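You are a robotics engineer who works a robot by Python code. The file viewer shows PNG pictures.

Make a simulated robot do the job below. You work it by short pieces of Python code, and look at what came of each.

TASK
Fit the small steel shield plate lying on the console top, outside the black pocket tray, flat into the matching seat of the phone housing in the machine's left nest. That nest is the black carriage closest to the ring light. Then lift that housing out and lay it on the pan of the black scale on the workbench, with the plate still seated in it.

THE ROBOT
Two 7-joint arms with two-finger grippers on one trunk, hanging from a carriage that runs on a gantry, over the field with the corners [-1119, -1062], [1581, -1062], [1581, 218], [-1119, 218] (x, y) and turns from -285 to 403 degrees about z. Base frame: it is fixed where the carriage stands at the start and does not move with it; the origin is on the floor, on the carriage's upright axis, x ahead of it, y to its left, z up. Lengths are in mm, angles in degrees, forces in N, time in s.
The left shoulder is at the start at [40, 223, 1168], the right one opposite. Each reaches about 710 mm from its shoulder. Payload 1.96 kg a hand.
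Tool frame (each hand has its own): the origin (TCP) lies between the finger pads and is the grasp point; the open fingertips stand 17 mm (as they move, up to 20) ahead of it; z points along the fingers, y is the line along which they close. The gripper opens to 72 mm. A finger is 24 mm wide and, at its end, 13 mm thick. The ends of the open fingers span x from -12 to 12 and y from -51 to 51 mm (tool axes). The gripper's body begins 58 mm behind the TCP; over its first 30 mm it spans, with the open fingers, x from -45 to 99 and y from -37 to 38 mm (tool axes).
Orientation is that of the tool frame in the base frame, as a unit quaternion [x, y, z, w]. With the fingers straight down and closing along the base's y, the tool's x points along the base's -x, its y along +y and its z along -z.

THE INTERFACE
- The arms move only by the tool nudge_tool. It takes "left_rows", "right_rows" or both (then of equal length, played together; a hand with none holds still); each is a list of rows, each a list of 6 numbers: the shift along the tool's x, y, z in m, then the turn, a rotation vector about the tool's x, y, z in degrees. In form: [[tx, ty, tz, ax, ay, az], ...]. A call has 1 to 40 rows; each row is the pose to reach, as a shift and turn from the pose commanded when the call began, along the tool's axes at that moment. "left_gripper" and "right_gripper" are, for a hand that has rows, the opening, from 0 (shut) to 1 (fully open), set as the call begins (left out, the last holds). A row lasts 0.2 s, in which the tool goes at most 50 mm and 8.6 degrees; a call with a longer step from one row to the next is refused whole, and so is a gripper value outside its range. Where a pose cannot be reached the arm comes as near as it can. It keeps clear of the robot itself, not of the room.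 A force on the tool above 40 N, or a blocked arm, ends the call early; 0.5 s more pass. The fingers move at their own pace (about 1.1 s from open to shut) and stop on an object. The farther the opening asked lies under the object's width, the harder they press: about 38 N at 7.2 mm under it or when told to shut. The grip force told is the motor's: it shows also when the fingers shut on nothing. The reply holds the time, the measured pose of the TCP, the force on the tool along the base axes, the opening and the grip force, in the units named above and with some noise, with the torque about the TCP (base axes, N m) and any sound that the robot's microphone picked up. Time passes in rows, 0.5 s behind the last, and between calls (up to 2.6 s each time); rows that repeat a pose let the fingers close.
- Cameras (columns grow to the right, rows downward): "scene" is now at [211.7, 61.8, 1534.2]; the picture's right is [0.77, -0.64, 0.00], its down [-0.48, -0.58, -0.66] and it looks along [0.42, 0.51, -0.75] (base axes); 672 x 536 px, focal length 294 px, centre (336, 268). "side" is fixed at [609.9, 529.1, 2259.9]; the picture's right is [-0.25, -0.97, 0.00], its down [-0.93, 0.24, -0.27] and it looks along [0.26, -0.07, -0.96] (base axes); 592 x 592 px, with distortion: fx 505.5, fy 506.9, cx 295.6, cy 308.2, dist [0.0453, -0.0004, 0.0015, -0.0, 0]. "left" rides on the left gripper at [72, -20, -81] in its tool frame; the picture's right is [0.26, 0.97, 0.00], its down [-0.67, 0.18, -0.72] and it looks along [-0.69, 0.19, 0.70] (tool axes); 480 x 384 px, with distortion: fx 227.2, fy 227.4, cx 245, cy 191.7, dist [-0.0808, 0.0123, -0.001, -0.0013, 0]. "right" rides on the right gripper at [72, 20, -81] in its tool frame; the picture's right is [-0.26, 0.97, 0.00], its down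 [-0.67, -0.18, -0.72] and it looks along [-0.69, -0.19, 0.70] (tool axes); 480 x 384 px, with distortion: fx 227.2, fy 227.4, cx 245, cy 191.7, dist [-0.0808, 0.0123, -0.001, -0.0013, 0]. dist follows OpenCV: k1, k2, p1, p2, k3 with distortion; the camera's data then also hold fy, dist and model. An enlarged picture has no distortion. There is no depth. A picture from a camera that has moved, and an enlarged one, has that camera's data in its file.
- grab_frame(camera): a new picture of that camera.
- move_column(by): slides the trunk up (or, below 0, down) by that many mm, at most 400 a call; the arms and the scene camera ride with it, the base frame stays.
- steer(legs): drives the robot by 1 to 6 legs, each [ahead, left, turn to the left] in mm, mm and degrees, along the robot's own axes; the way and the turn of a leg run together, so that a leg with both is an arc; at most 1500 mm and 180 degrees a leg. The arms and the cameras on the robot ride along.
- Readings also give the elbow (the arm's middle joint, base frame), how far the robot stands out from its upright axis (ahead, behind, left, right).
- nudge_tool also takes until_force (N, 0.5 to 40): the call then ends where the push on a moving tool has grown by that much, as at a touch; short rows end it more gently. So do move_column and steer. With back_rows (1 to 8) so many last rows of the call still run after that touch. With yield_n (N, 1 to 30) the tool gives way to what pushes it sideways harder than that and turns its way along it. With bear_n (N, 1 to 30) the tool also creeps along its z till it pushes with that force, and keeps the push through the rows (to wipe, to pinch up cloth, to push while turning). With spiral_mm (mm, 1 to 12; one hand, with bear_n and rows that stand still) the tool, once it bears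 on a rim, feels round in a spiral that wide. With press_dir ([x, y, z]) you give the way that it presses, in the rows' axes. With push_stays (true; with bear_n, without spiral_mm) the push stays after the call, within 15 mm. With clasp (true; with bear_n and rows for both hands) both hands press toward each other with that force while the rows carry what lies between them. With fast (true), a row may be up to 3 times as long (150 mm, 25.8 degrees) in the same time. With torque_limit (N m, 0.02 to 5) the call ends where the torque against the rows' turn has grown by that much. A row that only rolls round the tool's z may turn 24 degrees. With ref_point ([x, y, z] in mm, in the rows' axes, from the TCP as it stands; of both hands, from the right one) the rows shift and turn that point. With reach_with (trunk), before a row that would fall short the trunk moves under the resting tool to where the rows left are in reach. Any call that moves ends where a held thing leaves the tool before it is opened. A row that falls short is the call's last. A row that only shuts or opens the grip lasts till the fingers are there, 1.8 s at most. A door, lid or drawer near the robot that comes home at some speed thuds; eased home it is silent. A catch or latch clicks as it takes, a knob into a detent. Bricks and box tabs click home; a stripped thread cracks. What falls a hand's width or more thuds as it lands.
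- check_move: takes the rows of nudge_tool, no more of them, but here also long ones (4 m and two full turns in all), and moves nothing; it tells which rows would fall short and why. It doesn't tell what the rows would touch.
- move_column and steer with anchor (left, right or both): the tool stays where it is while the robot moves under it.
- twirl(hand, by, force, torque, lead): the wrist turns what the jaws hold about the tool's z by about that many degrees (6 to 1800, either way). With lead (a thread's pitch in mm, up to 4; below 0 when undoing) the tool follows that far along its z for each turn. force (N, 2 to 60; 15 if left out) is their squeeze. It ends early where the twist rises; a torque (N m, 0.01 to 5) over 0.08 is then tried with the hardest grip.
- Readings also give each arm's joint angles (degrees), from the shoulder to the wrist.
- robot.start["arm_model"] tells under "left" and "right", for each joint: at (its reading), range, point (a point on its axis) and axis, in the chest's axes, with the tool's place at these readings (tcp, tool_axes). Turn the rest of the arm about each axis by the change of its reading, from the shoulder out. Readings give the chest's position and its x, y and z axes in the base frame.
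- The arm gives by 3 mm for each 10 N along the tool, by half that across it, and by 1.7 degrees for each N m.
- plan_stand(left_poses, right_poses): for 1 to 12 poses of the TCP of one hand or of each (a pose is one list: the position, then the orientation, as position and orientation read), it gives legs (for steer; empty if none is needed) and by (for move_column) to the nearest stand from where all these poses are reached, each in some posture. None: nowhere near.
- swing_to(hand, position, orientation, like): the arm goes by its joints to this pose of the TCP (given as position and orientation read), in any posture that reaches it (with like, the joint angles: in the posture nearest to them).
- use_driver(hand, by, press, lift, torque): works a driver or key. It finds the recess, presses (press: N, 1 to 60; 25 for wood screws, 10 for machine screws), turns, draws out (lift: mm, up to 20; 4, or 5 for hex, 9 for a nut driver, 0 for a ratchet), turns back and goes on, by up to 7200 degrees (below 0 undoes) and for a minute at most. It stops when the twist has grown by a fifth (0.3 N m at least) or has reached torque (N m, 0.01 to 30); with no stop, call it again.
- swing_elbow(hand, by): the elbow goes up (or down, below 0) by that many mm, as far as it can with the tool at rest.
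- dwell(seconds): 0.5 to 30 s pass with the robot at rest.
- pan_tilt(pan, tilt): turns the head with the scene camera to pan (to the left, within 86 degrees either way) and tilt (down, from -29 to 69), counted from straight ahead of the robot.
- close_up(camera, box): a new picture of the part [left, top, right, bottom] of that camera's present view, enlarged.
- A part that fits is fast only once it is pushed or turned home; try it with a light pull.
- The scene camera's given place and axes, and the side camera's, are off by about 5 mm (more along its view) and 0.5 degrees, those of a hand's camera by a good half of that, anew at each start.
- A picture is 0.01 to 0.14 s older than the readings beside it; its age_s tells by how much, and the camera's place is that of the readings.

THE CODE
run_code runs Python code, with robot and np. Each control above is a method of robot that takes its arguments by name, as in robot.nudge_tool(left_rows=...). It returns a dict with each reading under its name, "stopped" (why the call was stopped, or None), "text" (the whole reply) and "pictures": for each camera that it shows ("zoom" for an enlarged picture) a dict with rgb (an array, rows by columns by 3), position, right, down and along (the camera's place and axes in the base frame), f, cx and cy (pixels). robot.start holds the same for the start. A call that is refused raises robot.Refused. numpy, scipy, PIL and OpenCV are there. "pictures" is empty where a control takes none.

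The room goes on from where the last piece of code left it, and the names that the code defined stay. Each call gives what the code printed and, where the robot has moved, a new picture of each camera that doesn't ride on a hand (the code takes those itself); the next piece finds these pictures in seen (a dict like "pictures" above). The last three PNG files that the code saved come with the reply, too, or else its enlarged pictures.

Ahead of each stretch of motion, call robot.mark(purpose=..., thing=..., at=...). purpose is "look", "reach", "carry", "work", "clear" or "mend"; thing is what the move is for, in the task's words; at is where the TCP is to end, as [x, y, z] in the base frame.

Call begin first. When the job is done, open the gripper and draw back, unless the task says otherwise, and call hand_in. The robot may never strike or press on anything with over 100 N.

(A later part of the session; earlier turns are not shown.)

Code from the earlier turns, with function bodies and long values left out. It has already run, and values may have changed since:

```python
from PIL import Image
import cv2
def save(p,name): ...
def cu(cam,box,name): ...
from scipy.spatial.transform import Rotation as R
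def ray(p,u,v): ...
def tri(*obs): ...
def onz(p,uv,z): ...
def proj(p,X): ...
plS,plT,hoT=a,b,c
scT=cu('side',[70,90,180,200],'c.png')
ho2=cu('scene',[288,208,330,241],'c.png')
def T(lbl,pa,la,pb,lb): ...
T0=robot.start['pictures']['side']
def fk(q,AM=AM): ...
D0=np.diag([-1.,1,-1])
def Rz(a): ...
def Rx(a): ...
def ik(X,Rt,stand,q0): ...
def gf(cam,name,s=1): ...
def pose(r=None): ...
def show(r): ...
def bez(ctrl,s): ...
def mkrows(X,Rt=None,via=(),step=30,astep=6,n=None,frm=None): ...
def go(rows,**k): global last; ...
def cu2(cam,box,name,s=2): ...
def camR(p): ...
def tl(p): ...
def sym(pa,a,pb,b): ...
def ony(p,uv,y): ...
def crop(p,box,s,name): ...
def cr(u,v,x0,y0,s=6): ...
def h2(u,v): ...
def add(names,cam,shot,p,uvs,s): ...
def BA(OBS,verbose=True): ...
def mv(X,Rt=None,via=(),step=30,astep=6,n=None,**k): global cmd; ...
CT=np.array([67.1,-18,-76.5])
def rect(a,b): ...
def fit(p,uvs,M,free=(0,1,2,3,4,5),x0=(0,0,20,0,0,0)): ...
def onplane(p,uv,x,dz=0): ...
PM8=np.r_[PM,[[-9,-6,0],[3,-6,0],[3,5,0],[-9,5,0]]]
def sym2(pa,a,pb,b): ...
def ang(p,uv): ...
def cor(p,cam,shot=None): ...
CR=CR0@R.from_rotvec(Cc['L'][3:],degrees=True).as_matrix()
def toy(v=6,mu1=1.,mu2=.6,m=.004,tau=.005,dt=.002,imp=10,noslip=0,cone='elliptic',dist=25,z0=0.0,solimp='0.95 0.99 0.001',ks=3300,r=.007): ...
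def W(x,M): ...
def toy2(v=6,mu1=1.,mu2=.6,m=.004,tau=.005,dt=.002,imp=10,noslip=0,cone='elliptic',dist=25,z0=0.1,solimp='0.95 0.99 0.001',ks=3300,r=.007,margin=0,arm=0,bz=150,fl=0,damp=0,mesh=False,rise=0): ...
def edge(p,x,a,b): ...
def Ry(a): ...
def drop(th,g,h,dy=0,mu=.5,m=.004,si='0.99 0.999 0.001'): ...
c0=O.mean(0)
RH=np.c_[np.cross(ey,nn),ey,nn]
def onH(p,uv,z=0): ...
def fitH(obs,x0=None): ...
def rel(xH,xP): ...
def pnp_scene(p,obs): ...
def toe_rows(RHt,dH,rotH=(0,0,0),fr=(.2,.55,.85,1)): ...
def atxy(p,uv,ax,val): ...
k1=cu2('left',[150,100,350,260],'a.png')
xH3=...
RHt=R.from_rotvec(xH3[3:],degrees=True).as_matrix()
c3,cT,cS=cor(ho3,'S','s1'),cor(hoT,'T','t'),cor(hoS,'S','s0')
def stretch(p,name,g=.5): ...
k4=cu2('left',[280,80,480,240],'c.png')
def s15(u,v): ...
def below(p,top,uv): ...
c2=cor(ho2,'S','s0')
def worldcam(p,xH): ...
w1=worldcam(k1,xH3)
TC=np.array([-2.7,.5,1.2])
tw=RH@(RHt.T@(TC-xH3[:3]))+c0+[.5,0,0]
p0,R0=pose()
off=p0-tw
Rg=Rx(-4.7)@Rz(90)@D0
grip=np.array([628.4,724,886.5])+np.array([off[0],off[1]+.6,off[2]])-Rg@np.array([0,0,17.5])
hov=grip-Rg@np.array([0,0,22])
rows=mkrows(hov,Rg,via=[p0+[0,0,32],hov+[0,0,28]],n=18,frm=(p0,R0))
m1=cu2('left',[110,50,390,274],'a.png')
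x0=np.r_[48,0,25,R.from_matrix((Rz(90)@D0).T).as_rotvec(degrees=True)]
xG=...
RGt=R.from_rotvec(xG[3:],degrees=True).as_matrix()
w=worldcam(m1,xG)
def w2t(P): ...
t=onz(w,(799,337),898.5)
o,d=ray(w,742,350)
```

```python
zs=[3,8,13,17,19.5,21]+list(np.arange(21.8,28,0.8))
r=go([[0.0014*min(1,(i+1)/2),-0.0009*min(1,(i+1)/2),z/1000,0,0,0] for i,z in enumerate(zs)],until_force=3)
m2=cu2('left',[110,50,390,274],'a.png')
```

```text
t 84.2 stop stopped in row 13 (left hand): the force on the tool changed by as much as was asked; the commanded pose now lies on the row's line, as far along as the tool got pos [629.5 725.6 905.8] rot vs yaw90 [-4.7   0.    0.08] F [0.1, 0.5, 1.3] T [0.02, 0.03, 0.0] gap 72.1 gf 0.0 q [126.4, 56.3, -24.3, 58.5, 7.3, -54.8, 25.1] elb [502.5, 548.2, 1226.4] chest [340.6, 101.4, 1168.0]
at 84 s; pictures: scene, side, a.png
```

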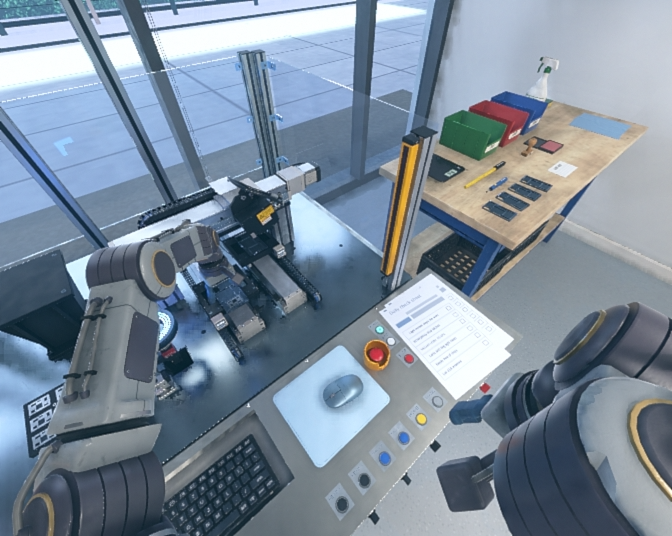

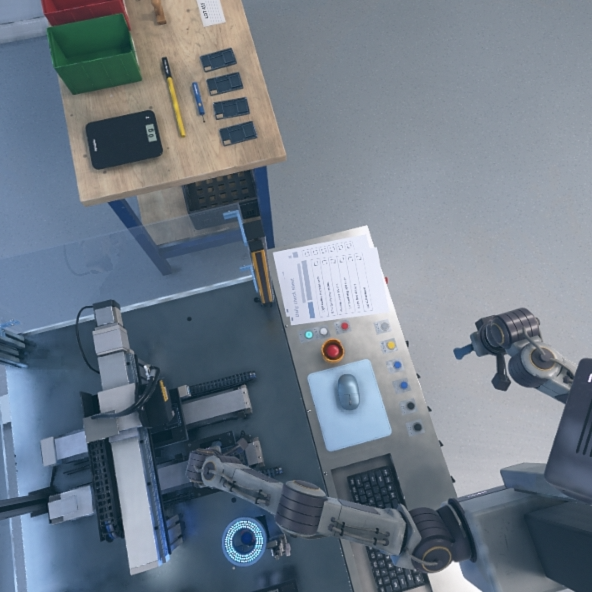

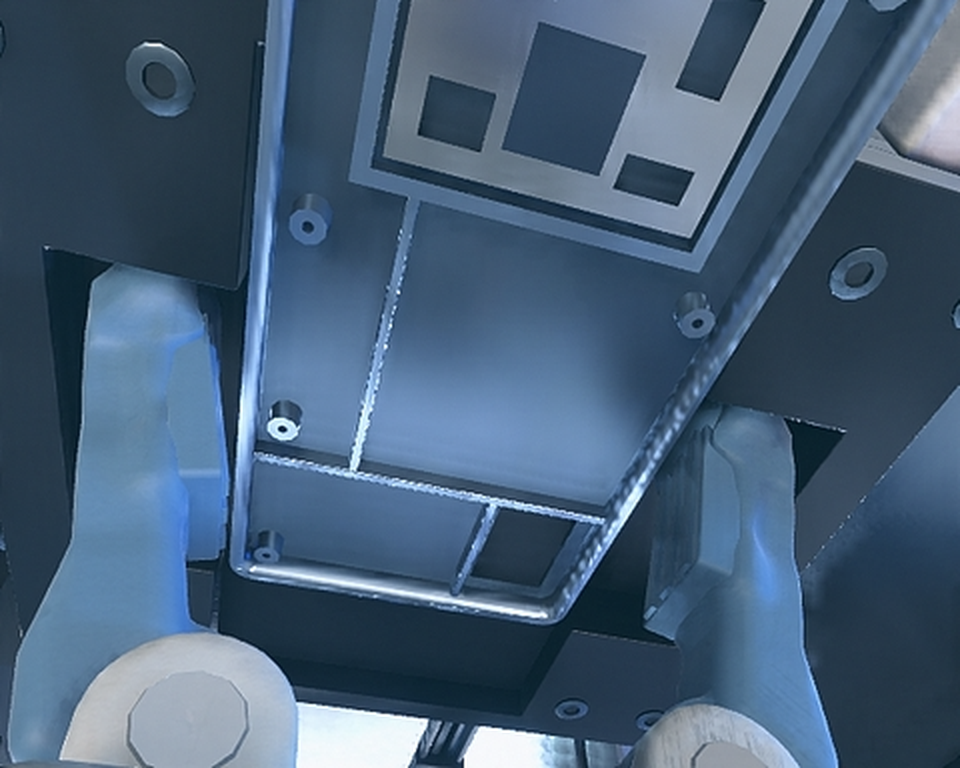

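```python
xG=fitH([('b0',m2,(308,226)),('b3',m2,(696,323)),('b5',m2,(283,428)),('b4',m2,(265,554)),('o0',m2,(348,180)),('o3',m2,(699,273))],xG)
RGt=R.from_rotvec(xG[3:],degrees=True).as_matrix();print(xG[:3],'TCP in seat frame',RGt.T@(TC-xG[:3]))
ex=(RGt.T@(TC-xG[:3]))[0]
r=go([[0,float(np.clip(ex,-1,1))/1000,-0.0019,0,0,0]])
r=go([[0,0,0,0,0,0]]*2,left_gripper=53/72)
m3=cu2('left',[110,50,390,274],'a.png')
```

```text
res [-0.6  0.3  0.7  0.9 -1.5  1.1  1.1 -0.8  1.4 -0.7 -1.  -0.8]
[47.24  0.25  3.73] TCP in seat frame [-0.25 49.96  2.21]
t 84.7 stop None pos [629.7 724.8 905.7] rot vs yaw90 [-4.7  -0.16  0.08] F [0.7, 0.5, 0.4] T [-0.02, -0.02, 0.02] gap 72.1 gf 0.0 q [126.7, 56.3, -24.5, 58.6, 7.3, -54.7, 25.1] elb [503.2, 547.7, 1228.7] chest [340.5, 101.4, 1168.0]
t 85.8 stop None pos [629.3 724.9 906.7] rot vs yaw90 [-4.7   0.    0.08] F [-0.7, 0.1, -0.3] T [-0.01, 0.05, 0.01] gap 66.2 gf 38.2 q [126.9, 56.2, -24.7, 58.7, 7.4, -54.8, 25.0] elb [503.2, 547.7, 1228.7] chest [340.4, 101.4, 1168.0]
at 86 s; pictures: scene, side, a.png
```

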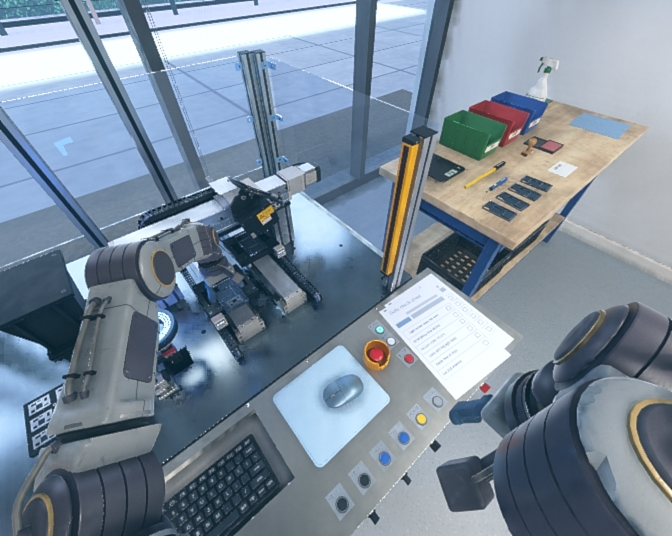

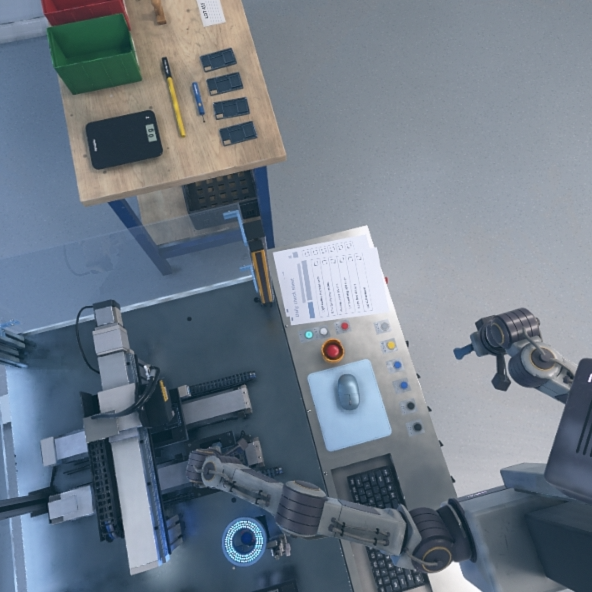

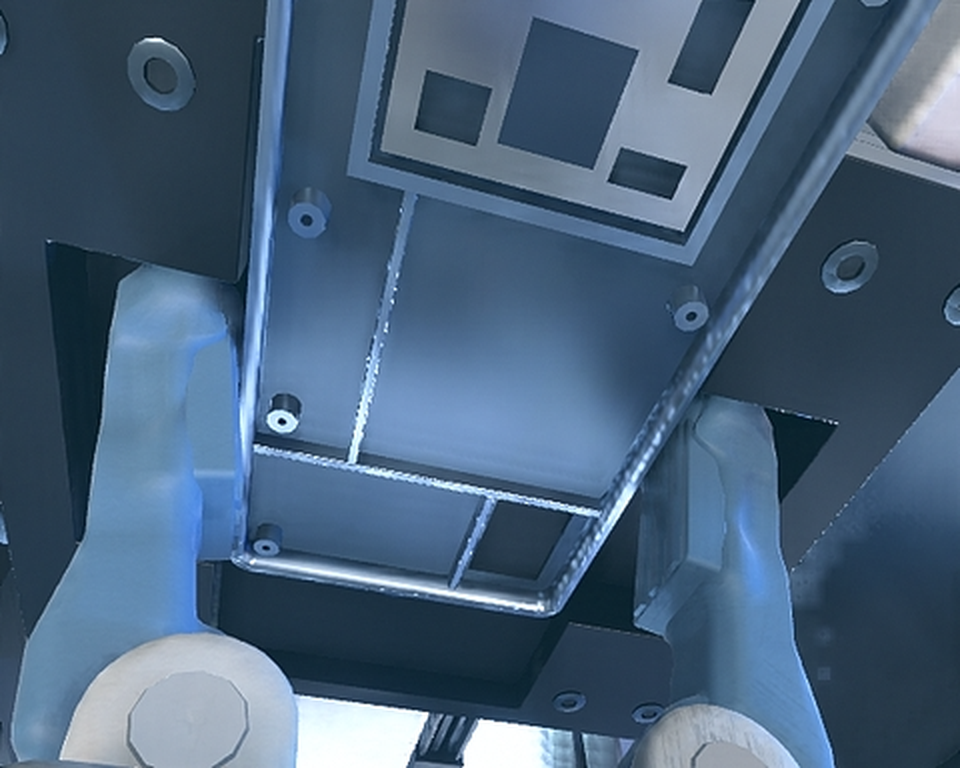

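```python
robot.mark(purpose='mend',thing='phone housing',at=[629,725,911])
r=go([[0,0,-0.001,0,0,0],[0.0004,0,-0.0035,0,0,0],[0.0008,0,-0.005,0,0,0]],left_gripper=70/72)
r=go([[0,0,0,0,0,0]]*2,left_gripper=52/72)
m4=cu2('left',[110,50,390,274],'a.png')
```

```text
t 87.0 stop None pos [629.9 725.2 911.3] rot vs yaw90 [-4.7  -0.16  0.08] F [0.1, -0.8, -0.7] T [-0.01, -0.01, -0.01] gap 69.4 gf 0.0 q [128.1, 55.8, -25.5, 59.1, 7.7, -55.2, 24.9] elb [504.8, 544.9, 1233.5] chest [340.5, 101.4, 1168.0]
t 88.1 stop None pos [629.7 725.2 911.4] rot vs yaw90 [-4.7   0.    0.08] F [-0.6, -0.9, 0.6] T [-0.05, 0.01, 0.0] gap 62.1 gf 33.2 q [128.1, 55.8, -25.5, 59.1, 7.7, -55.2, 24.9] elb [504.8, 544.9, 1233.5] chest [340.5, 101.4, 1168.0]
at 88 s; pictures: scene, side, a.png
```

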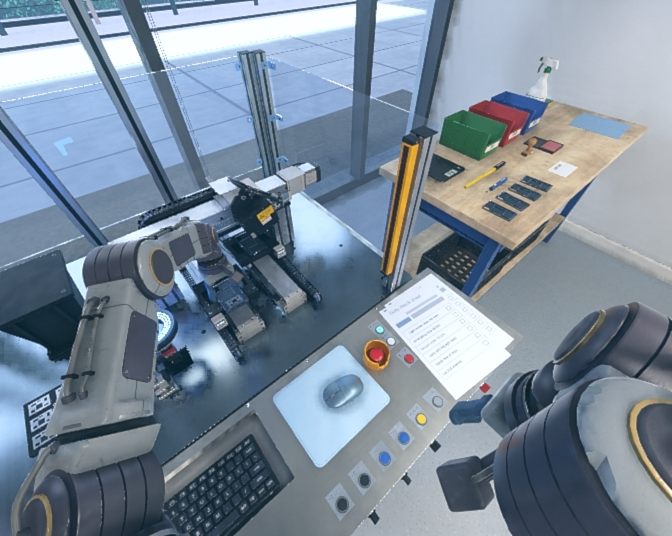

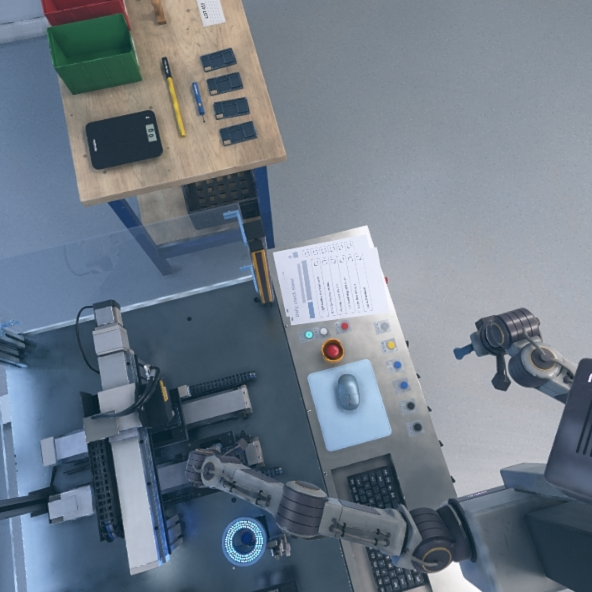

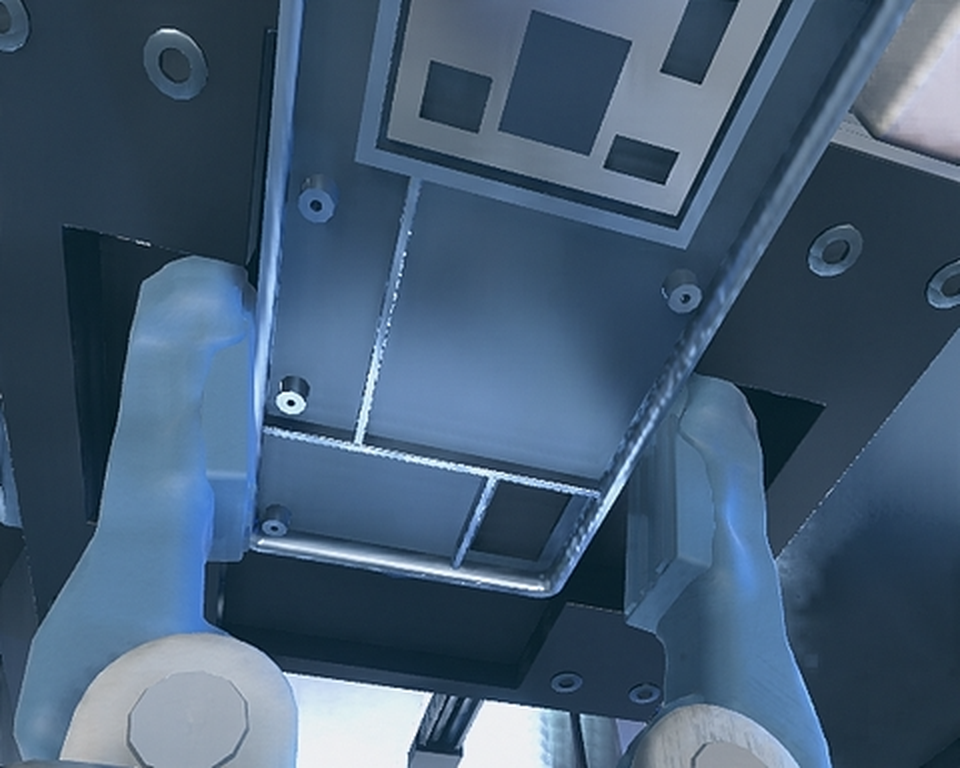

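```python
xG=fitH([('b0',m4,(316,206)),('b3',m4,(685,297)),('b5',m4,(291,403)),('b4',m4,(274,527)),('o0',m4,(355,160)),('o3',m4,(686,249))],xG);print(xG[:3],(R.from_rotvec(xG[3:],degrees=True)*R.from_matrix(Rz(90)@D0)).as_rotvec(degrees=True))
robot.mark(purpose='carry',thing='phone housing',at=[1643,835,882])
r=go([[0,0,z/1000,0,0,0] for z in (-1,-3,-4.5)],until_force=12)
m5=cu2('left',[110,50,390,274],'a.png')
uv=proj(seen['scene'],[630,690,905]);s1=cu('scene',[uv[0]-35,uv[1]-28,uv[0]+35,uv[1]+28],'c.png')
```

```text
res [-0.2 -0.3  0.1  1.3 -0.7  0.2  0.4 -0.3  0.5  0.5 -0.2 -1.4]
[46.82  0.33 10.25] [-0.   -0.14 -0.19]
t 89.1 stop None pos [630.3 724.9 916.5] rot vs yaw90 [-4.7   0.    0.08] F [0.3, -0.9, -0.3] T [0.0, 0.0, -0.03] gap 62.1 gf 32.8 q [129.2, 55.5, -26.3, 59.5, 8.0, -55.5, 24.7] elb [502.2, 544.9, 1235.8] chest [340.5, 101.3, 1168.0]
at 89 s; pictures: scene, side, a.png, c.png
```

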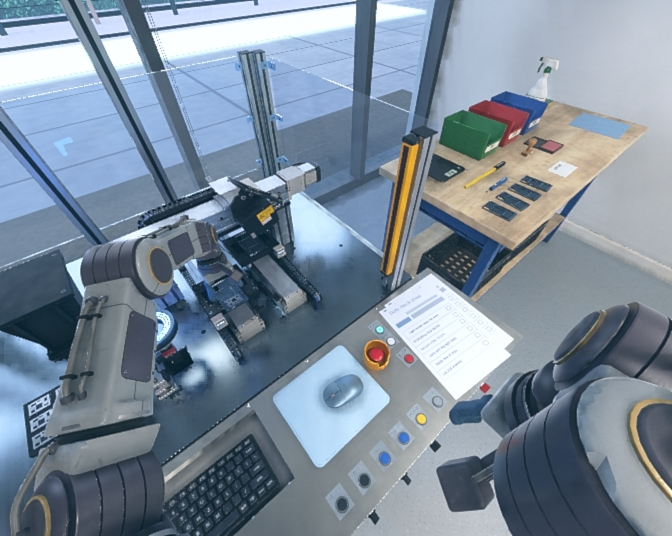

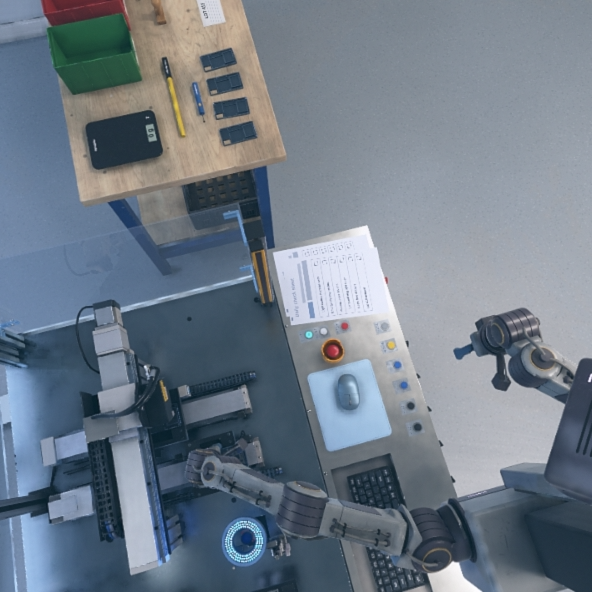

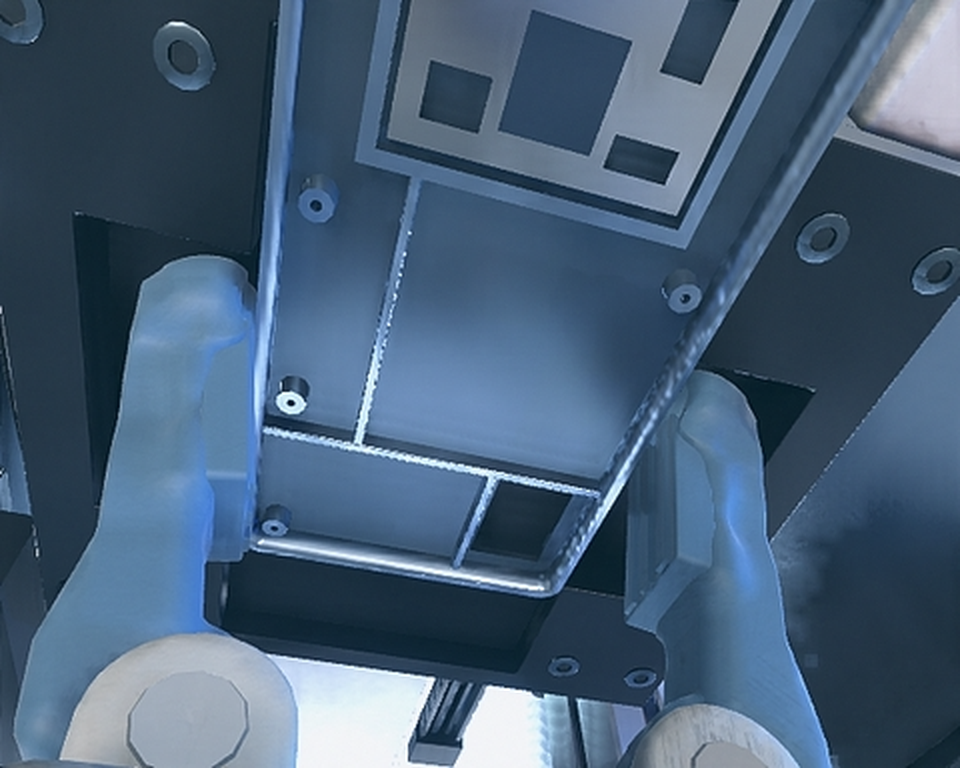

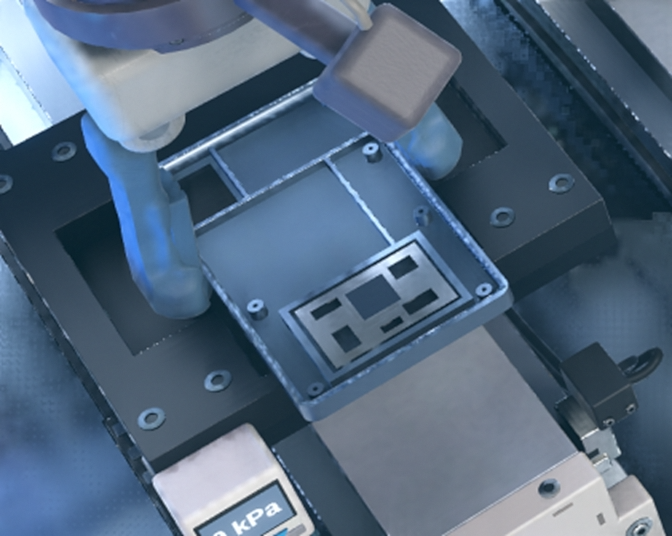

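```python
cmd=pose();Rv=Rz(90)@D0
r=mv([630,721,975],Rv,via=[cmd[0]+[0,2,30]],step=16)
m6=cu2('left',[110,50,390,274],'a.png')
def drift(a,b,box=(330,10,720,260)):
    A=cv2.cvtColor(a['rgb'],cv2.COLOR_RGB2GRAY)[box[1]:box[3],box[0]:box[2]].astype(np.float32);B=cv2.cvtColor(b['rgb'],cv2.COLOR_RGB2GRAY)[box[1]:box[3],box[0]:box[2]].astype(np.float32)
    g=lambda I:cv2.magnitude(cv2.Sobel(I,cv2.CV_32F,1,0),cv2.Sobel(I,cv2.CV_32F,0,1))
    return cv2.phaseCorrelate(g(A),g(B))
print(drift(m4,m5),drift(m4,m6))
cT0=cor(scT,'T','t')
SC=np.array([onz(cT0,u_,864.7) for u_ in [(83,180),(448,100),(503,345),(123,435)]]);print(SC,SC.mean(0))
```

```text
t 90.6 stop None pos [628.9 722.8 973.8] rot vs yaw90 [-0.16 -0.32  0.  ] F [0.1, -0.5, -0.4] T [0.03, 0.01, 0.01] gap 62.1 gf 33.2 q [143.3, 47.8, -35.8, 68.9, 12.3, -53.4, 23.4] elb [497.3, 526.0, 1284.3] chest [340.5, 101.4, 1168.0]
((-0.00640141408615591, -0.010456470106873894), 0.9640353189086914) ((-0.053562229618364654, -0.05625662859000613), 0.8710635173034668)
[[1732.35  914.36  864.7 ]
 [1731.44  698.39  864.7 ]
 [1562.36  697.99  864.7 ]
 [1560.57  917.42  864.7 ]] [1646.68  807.04  864.7 ]
at 91 s; pictures: scene, side, a.png
```

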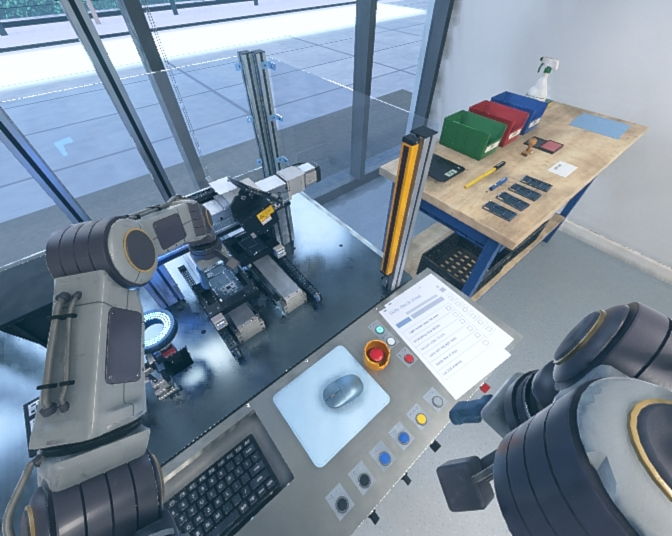

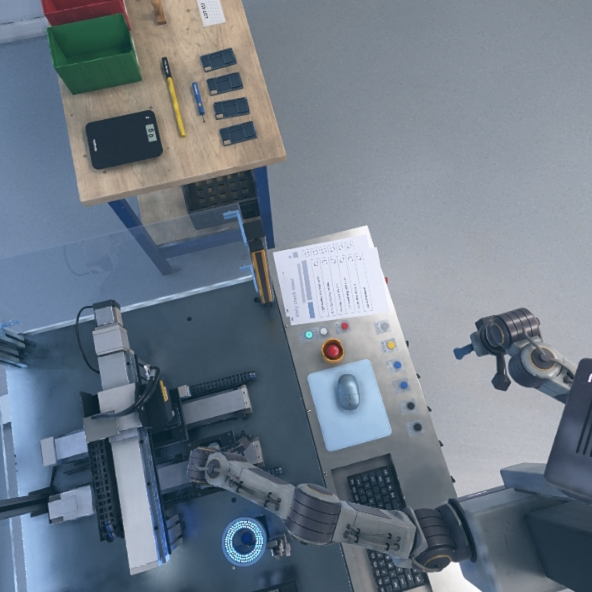

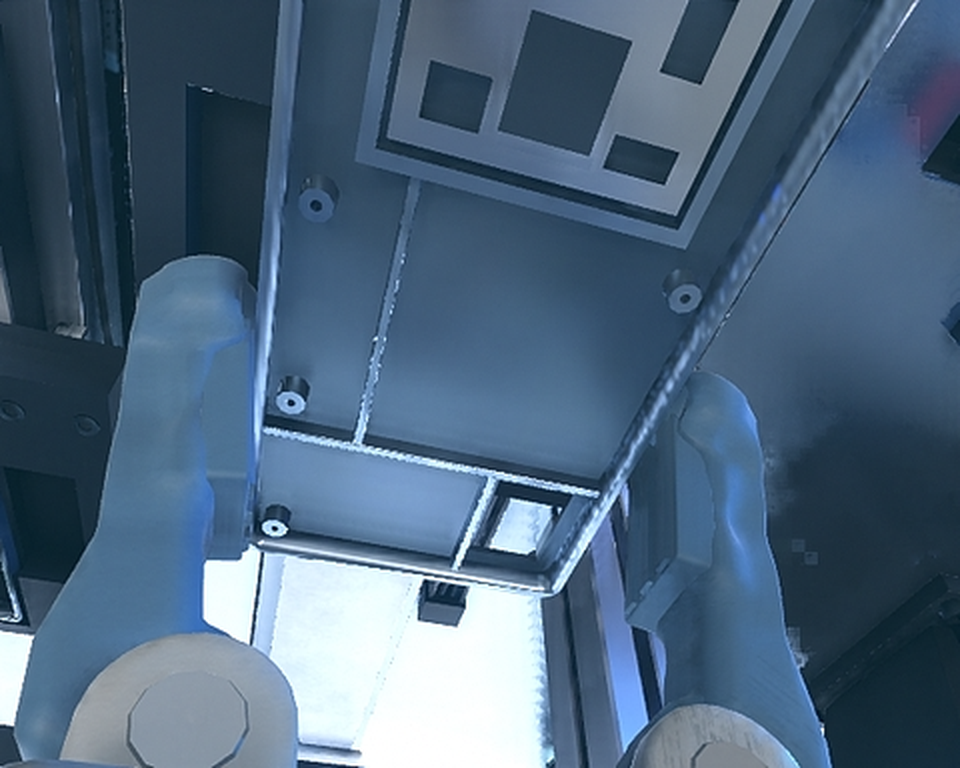

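```python
robot.mark(purpose='carry',thing='phone housing',at=[1647,833,884])
last=robot.steer(legs=[[240,-365,0],[340,0,0],[437,475,0]]);show(last);print(last['robot x, y, heading'],last['text'][-200:])
m7=cu2('left',[110,50,390,274],'a.png');print(drift(m4,m7))
m8=gf('left','b.png',2)
s2=cu('side',[50,60,200,210],'c.png')
```

```text
t 98.6 stop None pos [1659.1  833.8  973.2] rot vs yaw90 [-0.24 -0.24 -0.32] F [0.1, -0.7, -0.1] T [-0.01, -0.04, 0.03] gap 62.1 gf 33.0 q [143.4, 47.8, -35.9, 69.0, 12.4, -53.5, 23.4] elb [1523.5, 640.2, 1288.6] chest [1365.8, 214.2, 1167.8]
[1368.2, 214.5, -0.4] 0, 668.0, 285.0]
chest position: [1365.8, 214.2, 1167.8]
chest axes: [[1.0, -0.0055, 0.0], [0.0055, 1.0, -0.0001], [0.0, 0.0001, 1.0]]
head pan, tilt: [50.1, 48.6]
stops so far: 1, the hardest at 52 N
((-0.07378336127047191, -0.07202546550389854), 0.8831400238037109)
at 99 s; pictures: scene, side, a.png, b.png, c.png
```

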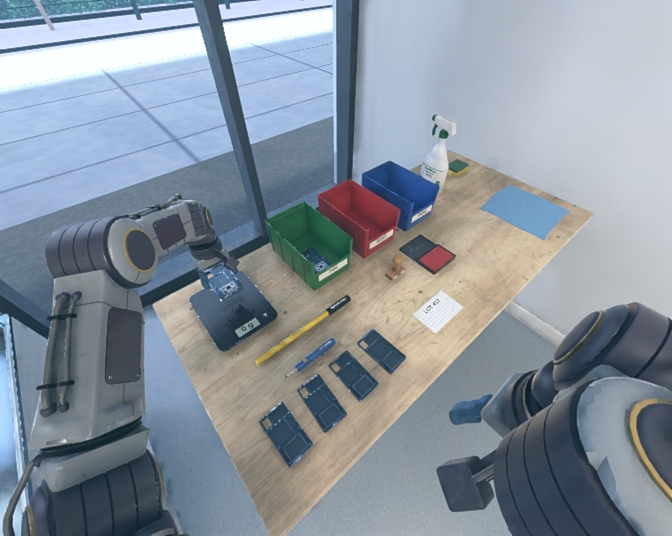

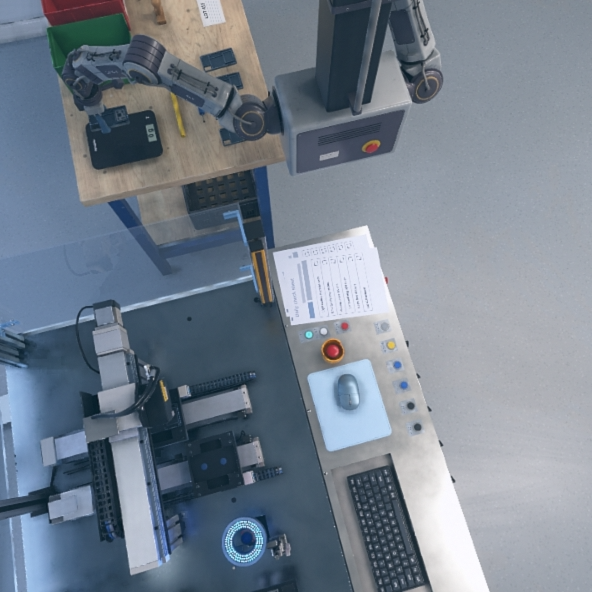

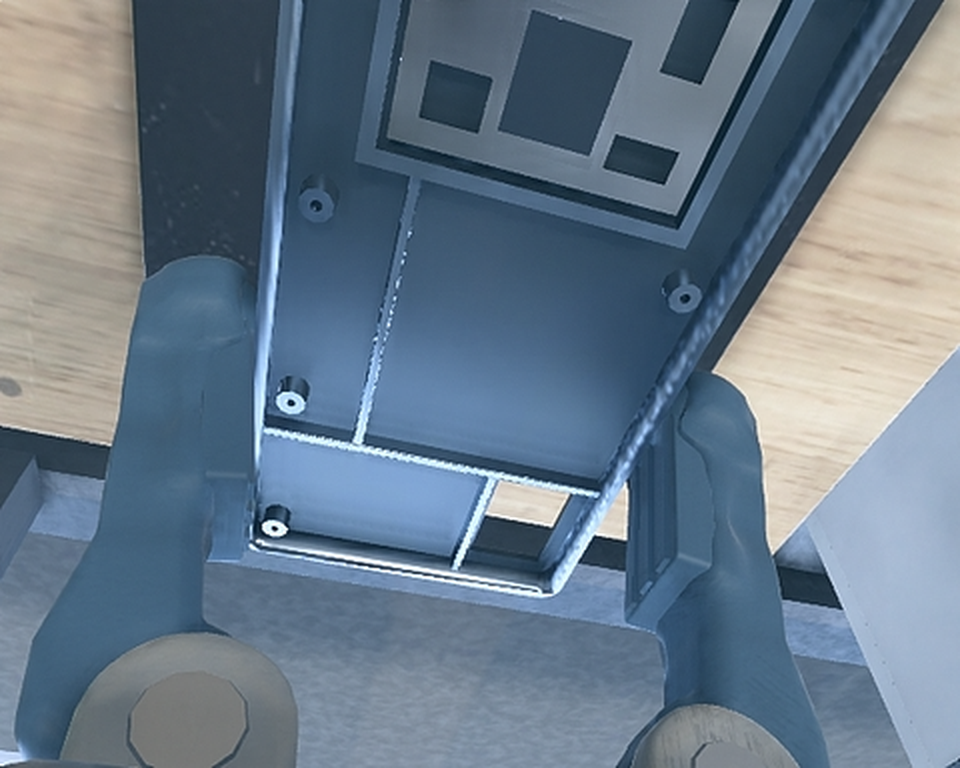

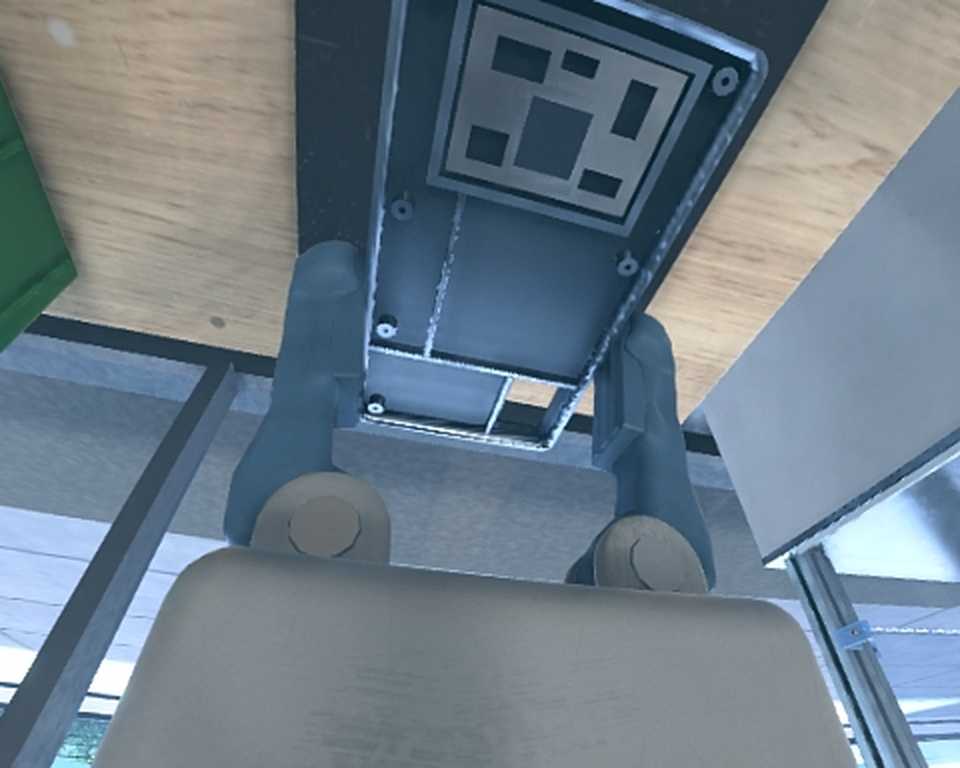

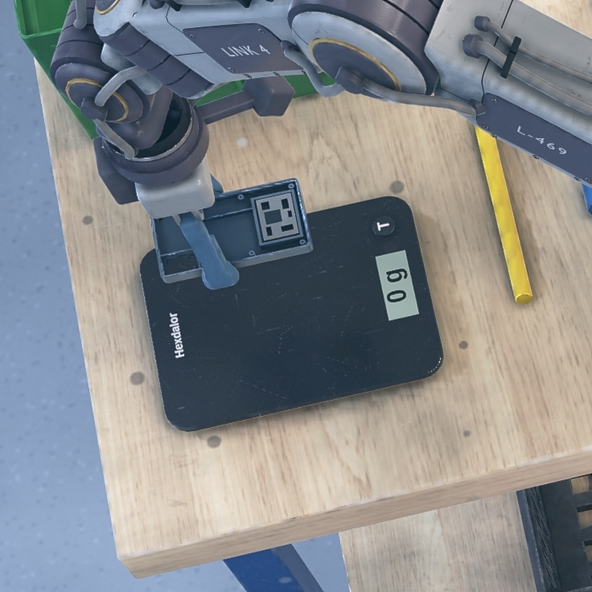

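```python
s1=cu('scene',[185,270,295,358],'a.png')
hm=cor(m8,'L')
for z in (860,865,870): print(z,[onz(hm,h2(*u_),z).round(1) for u_ in [(295,20),(298,240),(815,20),(655,295)]])
```

```text
860 [array([1734.8,  799.2,  860. ]), array([1734.7,  885.2,  860. ]), array([1561.9,  750.3,  860. ]), array([1560.7,  869.9,  860. ])]
865 [array([1733.3,  798.4,  865. ]), array([1733.1,  882.1,  865. ]), array([1564.8,  750.7,  865. ]), array([1563.7,  867.1,  865. ])]
870 [array([1731.7,  797.5,  870. ]), array([1731.5,  879. ,  870. ]), array([1567.7,  751.1,  870. ]), array([1566.6,  864.4,  870. ])]
at 99 s; pictures: a.png
```

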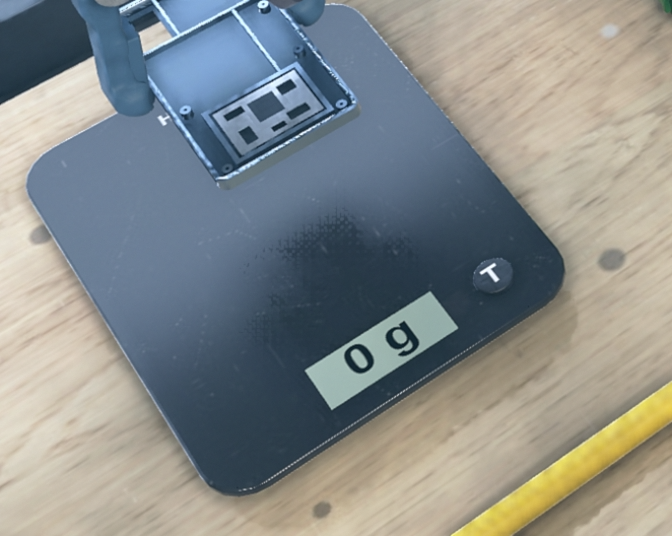

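```python
c1=cor(s1,'S')
for a_,b_ in [((430,291),(405,189)),((459,327),(446,181)),((332,410),(465,268)),((304,369),(423,277))]: print(tri((c1,a_),(cT0,b_)))
cmd=pose()
r=mv([1648,829,893],Rx(1.0)@Rv,via=[[1648,829,935]],step=20)
r=go([[0,0,z/1000,0,0,0] for z in [1.5,3,4.2]+list(np.arange(5,17,0.7))],until_force=2.5)
m9=gf('left','b.png',2)
s1=cu('scene',[185,270,295,358],'a.png')
```

```text
(array([1679.53,  734.61,  864.62]), [1.2, 1.2])
(array([1679.91,  710.95,  863.57]), [1.6, 1.6])
(array([1619.46,  710.8 ,  863.69]), [1.3, 1.3])
(array([1619.43,  735.32,  864.34]), [1.4, 1.4])
t 100.5 stop None pos [1647.1  829.4  892.4] rot vs yaw90 [ 0.97  0.32 -0.32] F [-0.1, 0.8, 0.0] T [0.03, 0.02, -0.02] gap 62.1 gf 32.6 q [131.8, 54.0, -28.5, 69.7, 10.1, -42.4, 24.5] elb [1534.1, 653.3, 1243.9] chest [1366.1, 214.5, 1167.9]
t 103.1 stop stopped in row 11 (left hand): the force on the tool changed by as much as was asked; the commanded pose now lies on the row's line, as far along as the tool got pos [1647.9  829.8  885.9] rot vs yaw90 [ 0.97  0.32 -0.32] F [-0.6, -0.2, 0.3] T [0.03, -0.02, -0.03] gap 62.1 gf 32.9 q [130.2, 54.4, -27.4, 69.2, 9.9, -42.0, 24.8] elb [1531.7, 653.8, 1238.2] chest [1366.1, 214.6, 1167.8]
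at 103 s; pictures: scene, side, b.png, a.png
```

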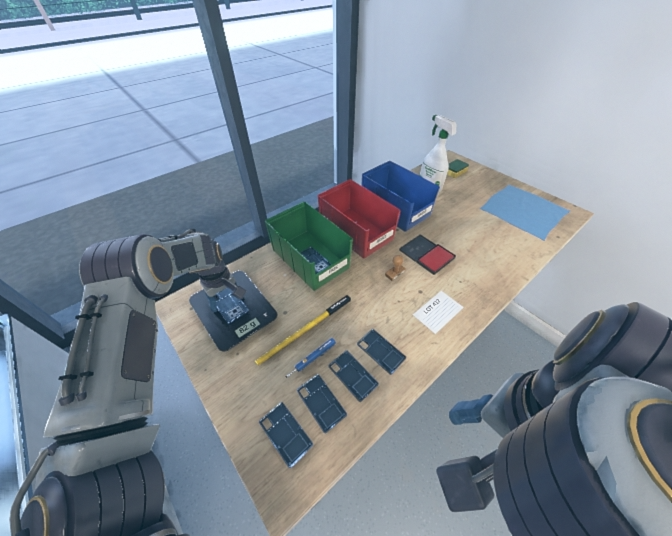

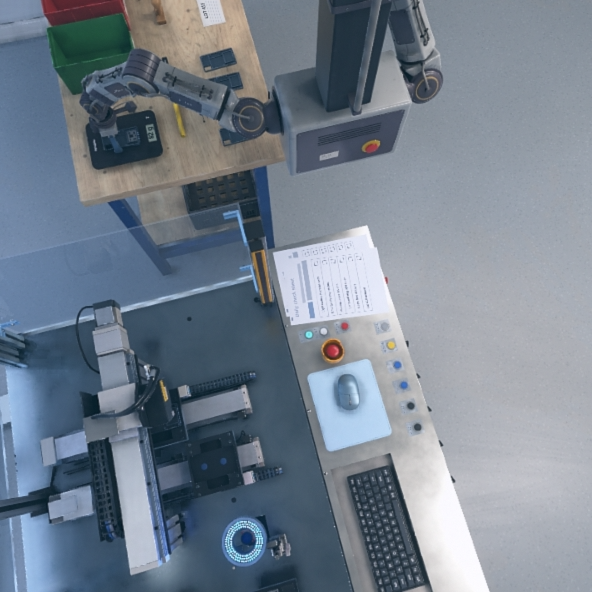

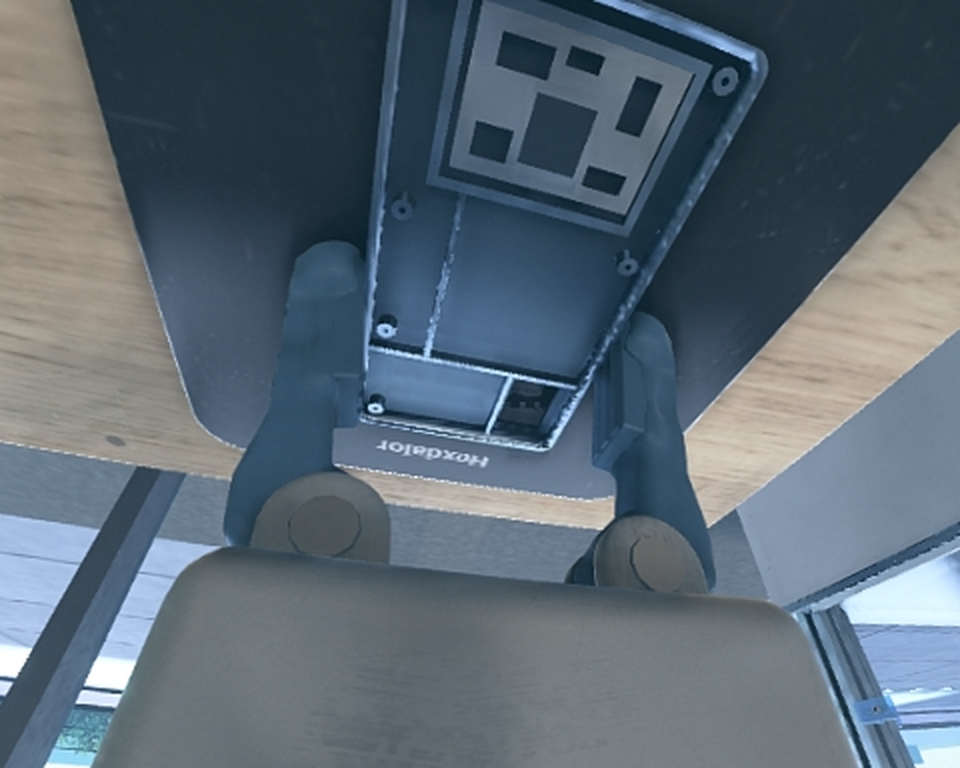

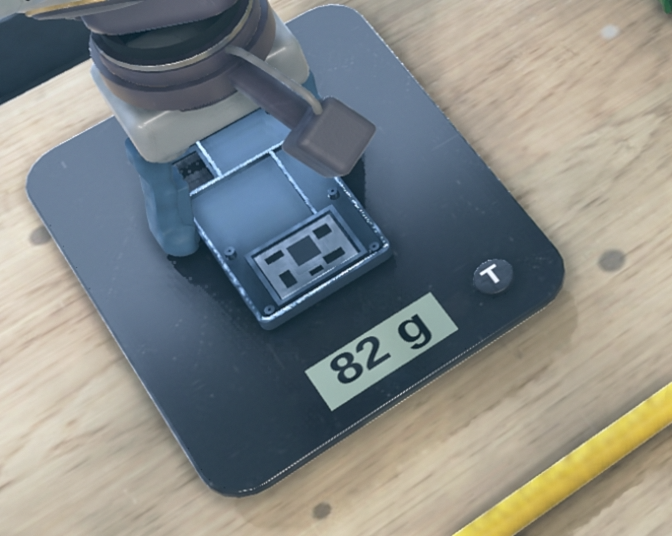

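```python
robot.mark(purpose='clear',thing='phone housing',at=[1648,760,1030])
r=go([[0,0,0,0,0,0]],left_gripper=1.0)
n1=cu2('left',[175,0,395,176],'a.png')
cmd=pose()
r=mv([1648,760,1030],Rv,via=[cmd[0]+[0,0,100]],step=32)
s1=cu('scene',[195,275,275,339],'b.png')
s2=cu('side',[80,95,170,185],'c.png')
```

```text
t 103.6 stop None pos [1647.9  829.8  885.9] rot vs yaw90 [ 0.97  0.32 -0.32] F [-0.6, 0.8, 0.8] T [-0.01, -0.03, 0.03] gap 72.2 gf 0.1 q [130.2, 54.4, -27.4, 69.2, 9.8, -42.0, 24.8] elb [1531.7, 653.8, 1238.2] chest [1366.0, 214.6, 1167.8]
t 105.8 stop None pos [1648.3  758.8 1031.6] rot vs yaw90 [ 0.16 -0.32  0.4 ] F [-0.2, 1.1, 0.5] T [0.02, 0.01, 0.01] gap 72.2 gf 0.0 q [162.5, 33.7, -40.4, 94.6, 17.8, -47.9, 27.4] elb [1490.1, 595.8, 1363.1] chest [1366.0, 214.6, 1167.8]
at 106 s; pictures: scene, side, a.png, b.png, c.png
```

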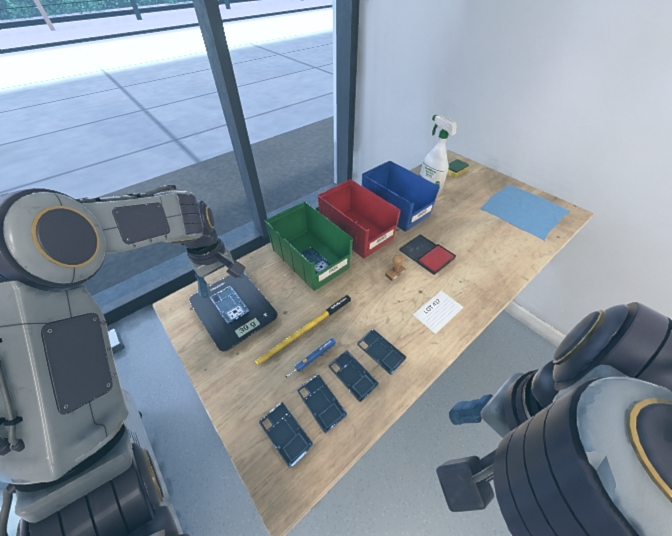

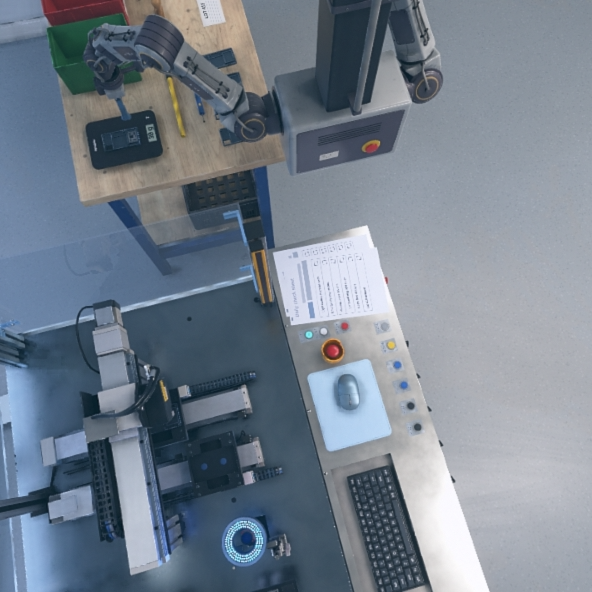

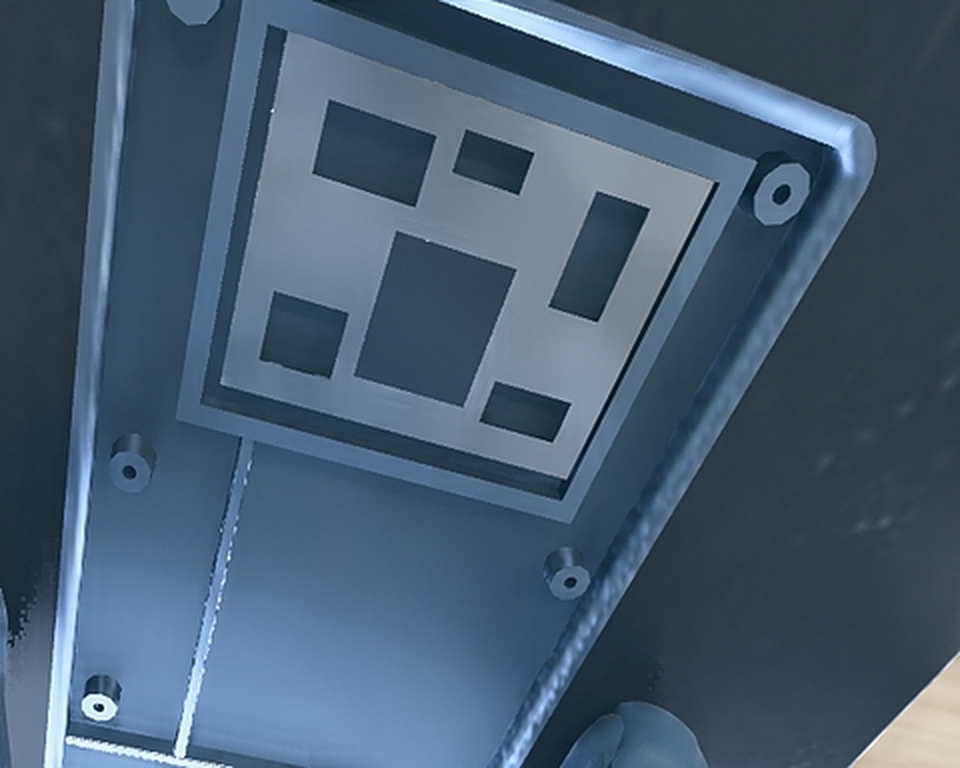

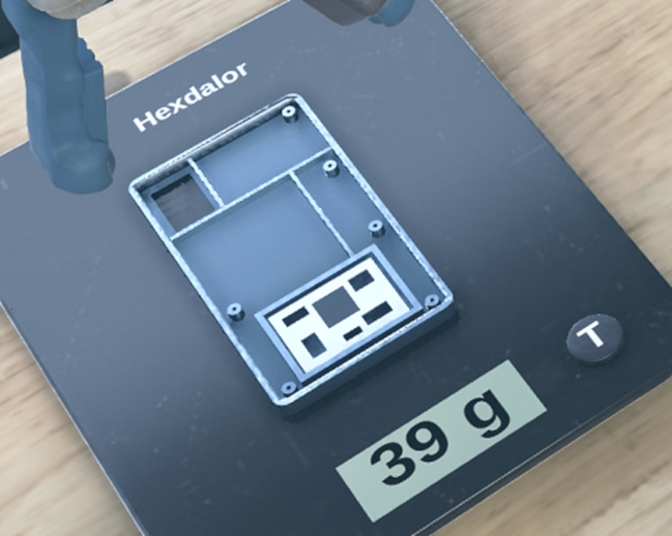

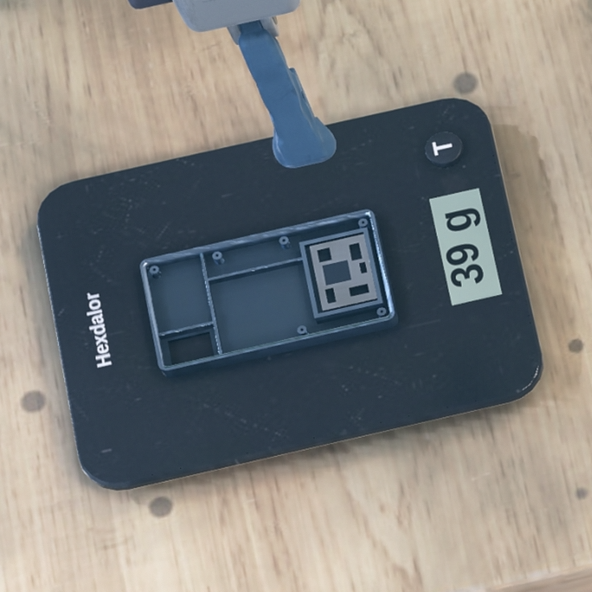

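```python
xF=fitH([('b0',n1,(129,471)),('b3',n1,(570,582)),('b5',n1,(98,707)),('b2',n1,(782,194)),('o0',n1,(175,419)),('o3',n1,(570,523)),('o2',n1,(758,160)),('i1',n1,(268,24))],xG)
RF=R.from_rotvec(xF[3:],degrees=True).as_matrix()
xQ,e=fit(n1,[(220,383),(287,31),(715,183),(565,479),(354,374),(398,231),(517,270),(465,407)],PM8,x0=(47,0,12,0,0,0))
print(e,(W(xQ,PM8[:4])-xF[:3])@RF)
A=np.array(T0['rgb']).astype(float);B=np.array(seen['side']['rgb']).astype(float)
Image.fromarray(np.clip(abs(A-B)*4,0,255).astype(np.uint8)).save('a.png')
```

```text
res [ 0.5  1.8 -0.3 -0.5  2.1  0.4 -0.1  1.9  1.3 -0.2  0.1 -1.  -0.6  1.5
 -1.8 -3.5]
0.93 [[ 17.61  11.75   0.35]
 [ 17.53 -14.24   0.59]
 [-18.47 -14.13   0.59]
 [-18.39  11.87   0.35]]
at 106 s; pictures: a.png
```

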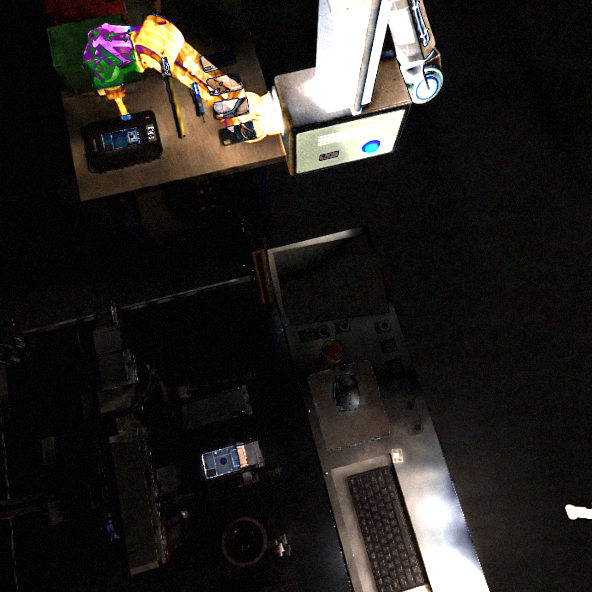

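Request:
hand_in()

```text
Handed in.
```

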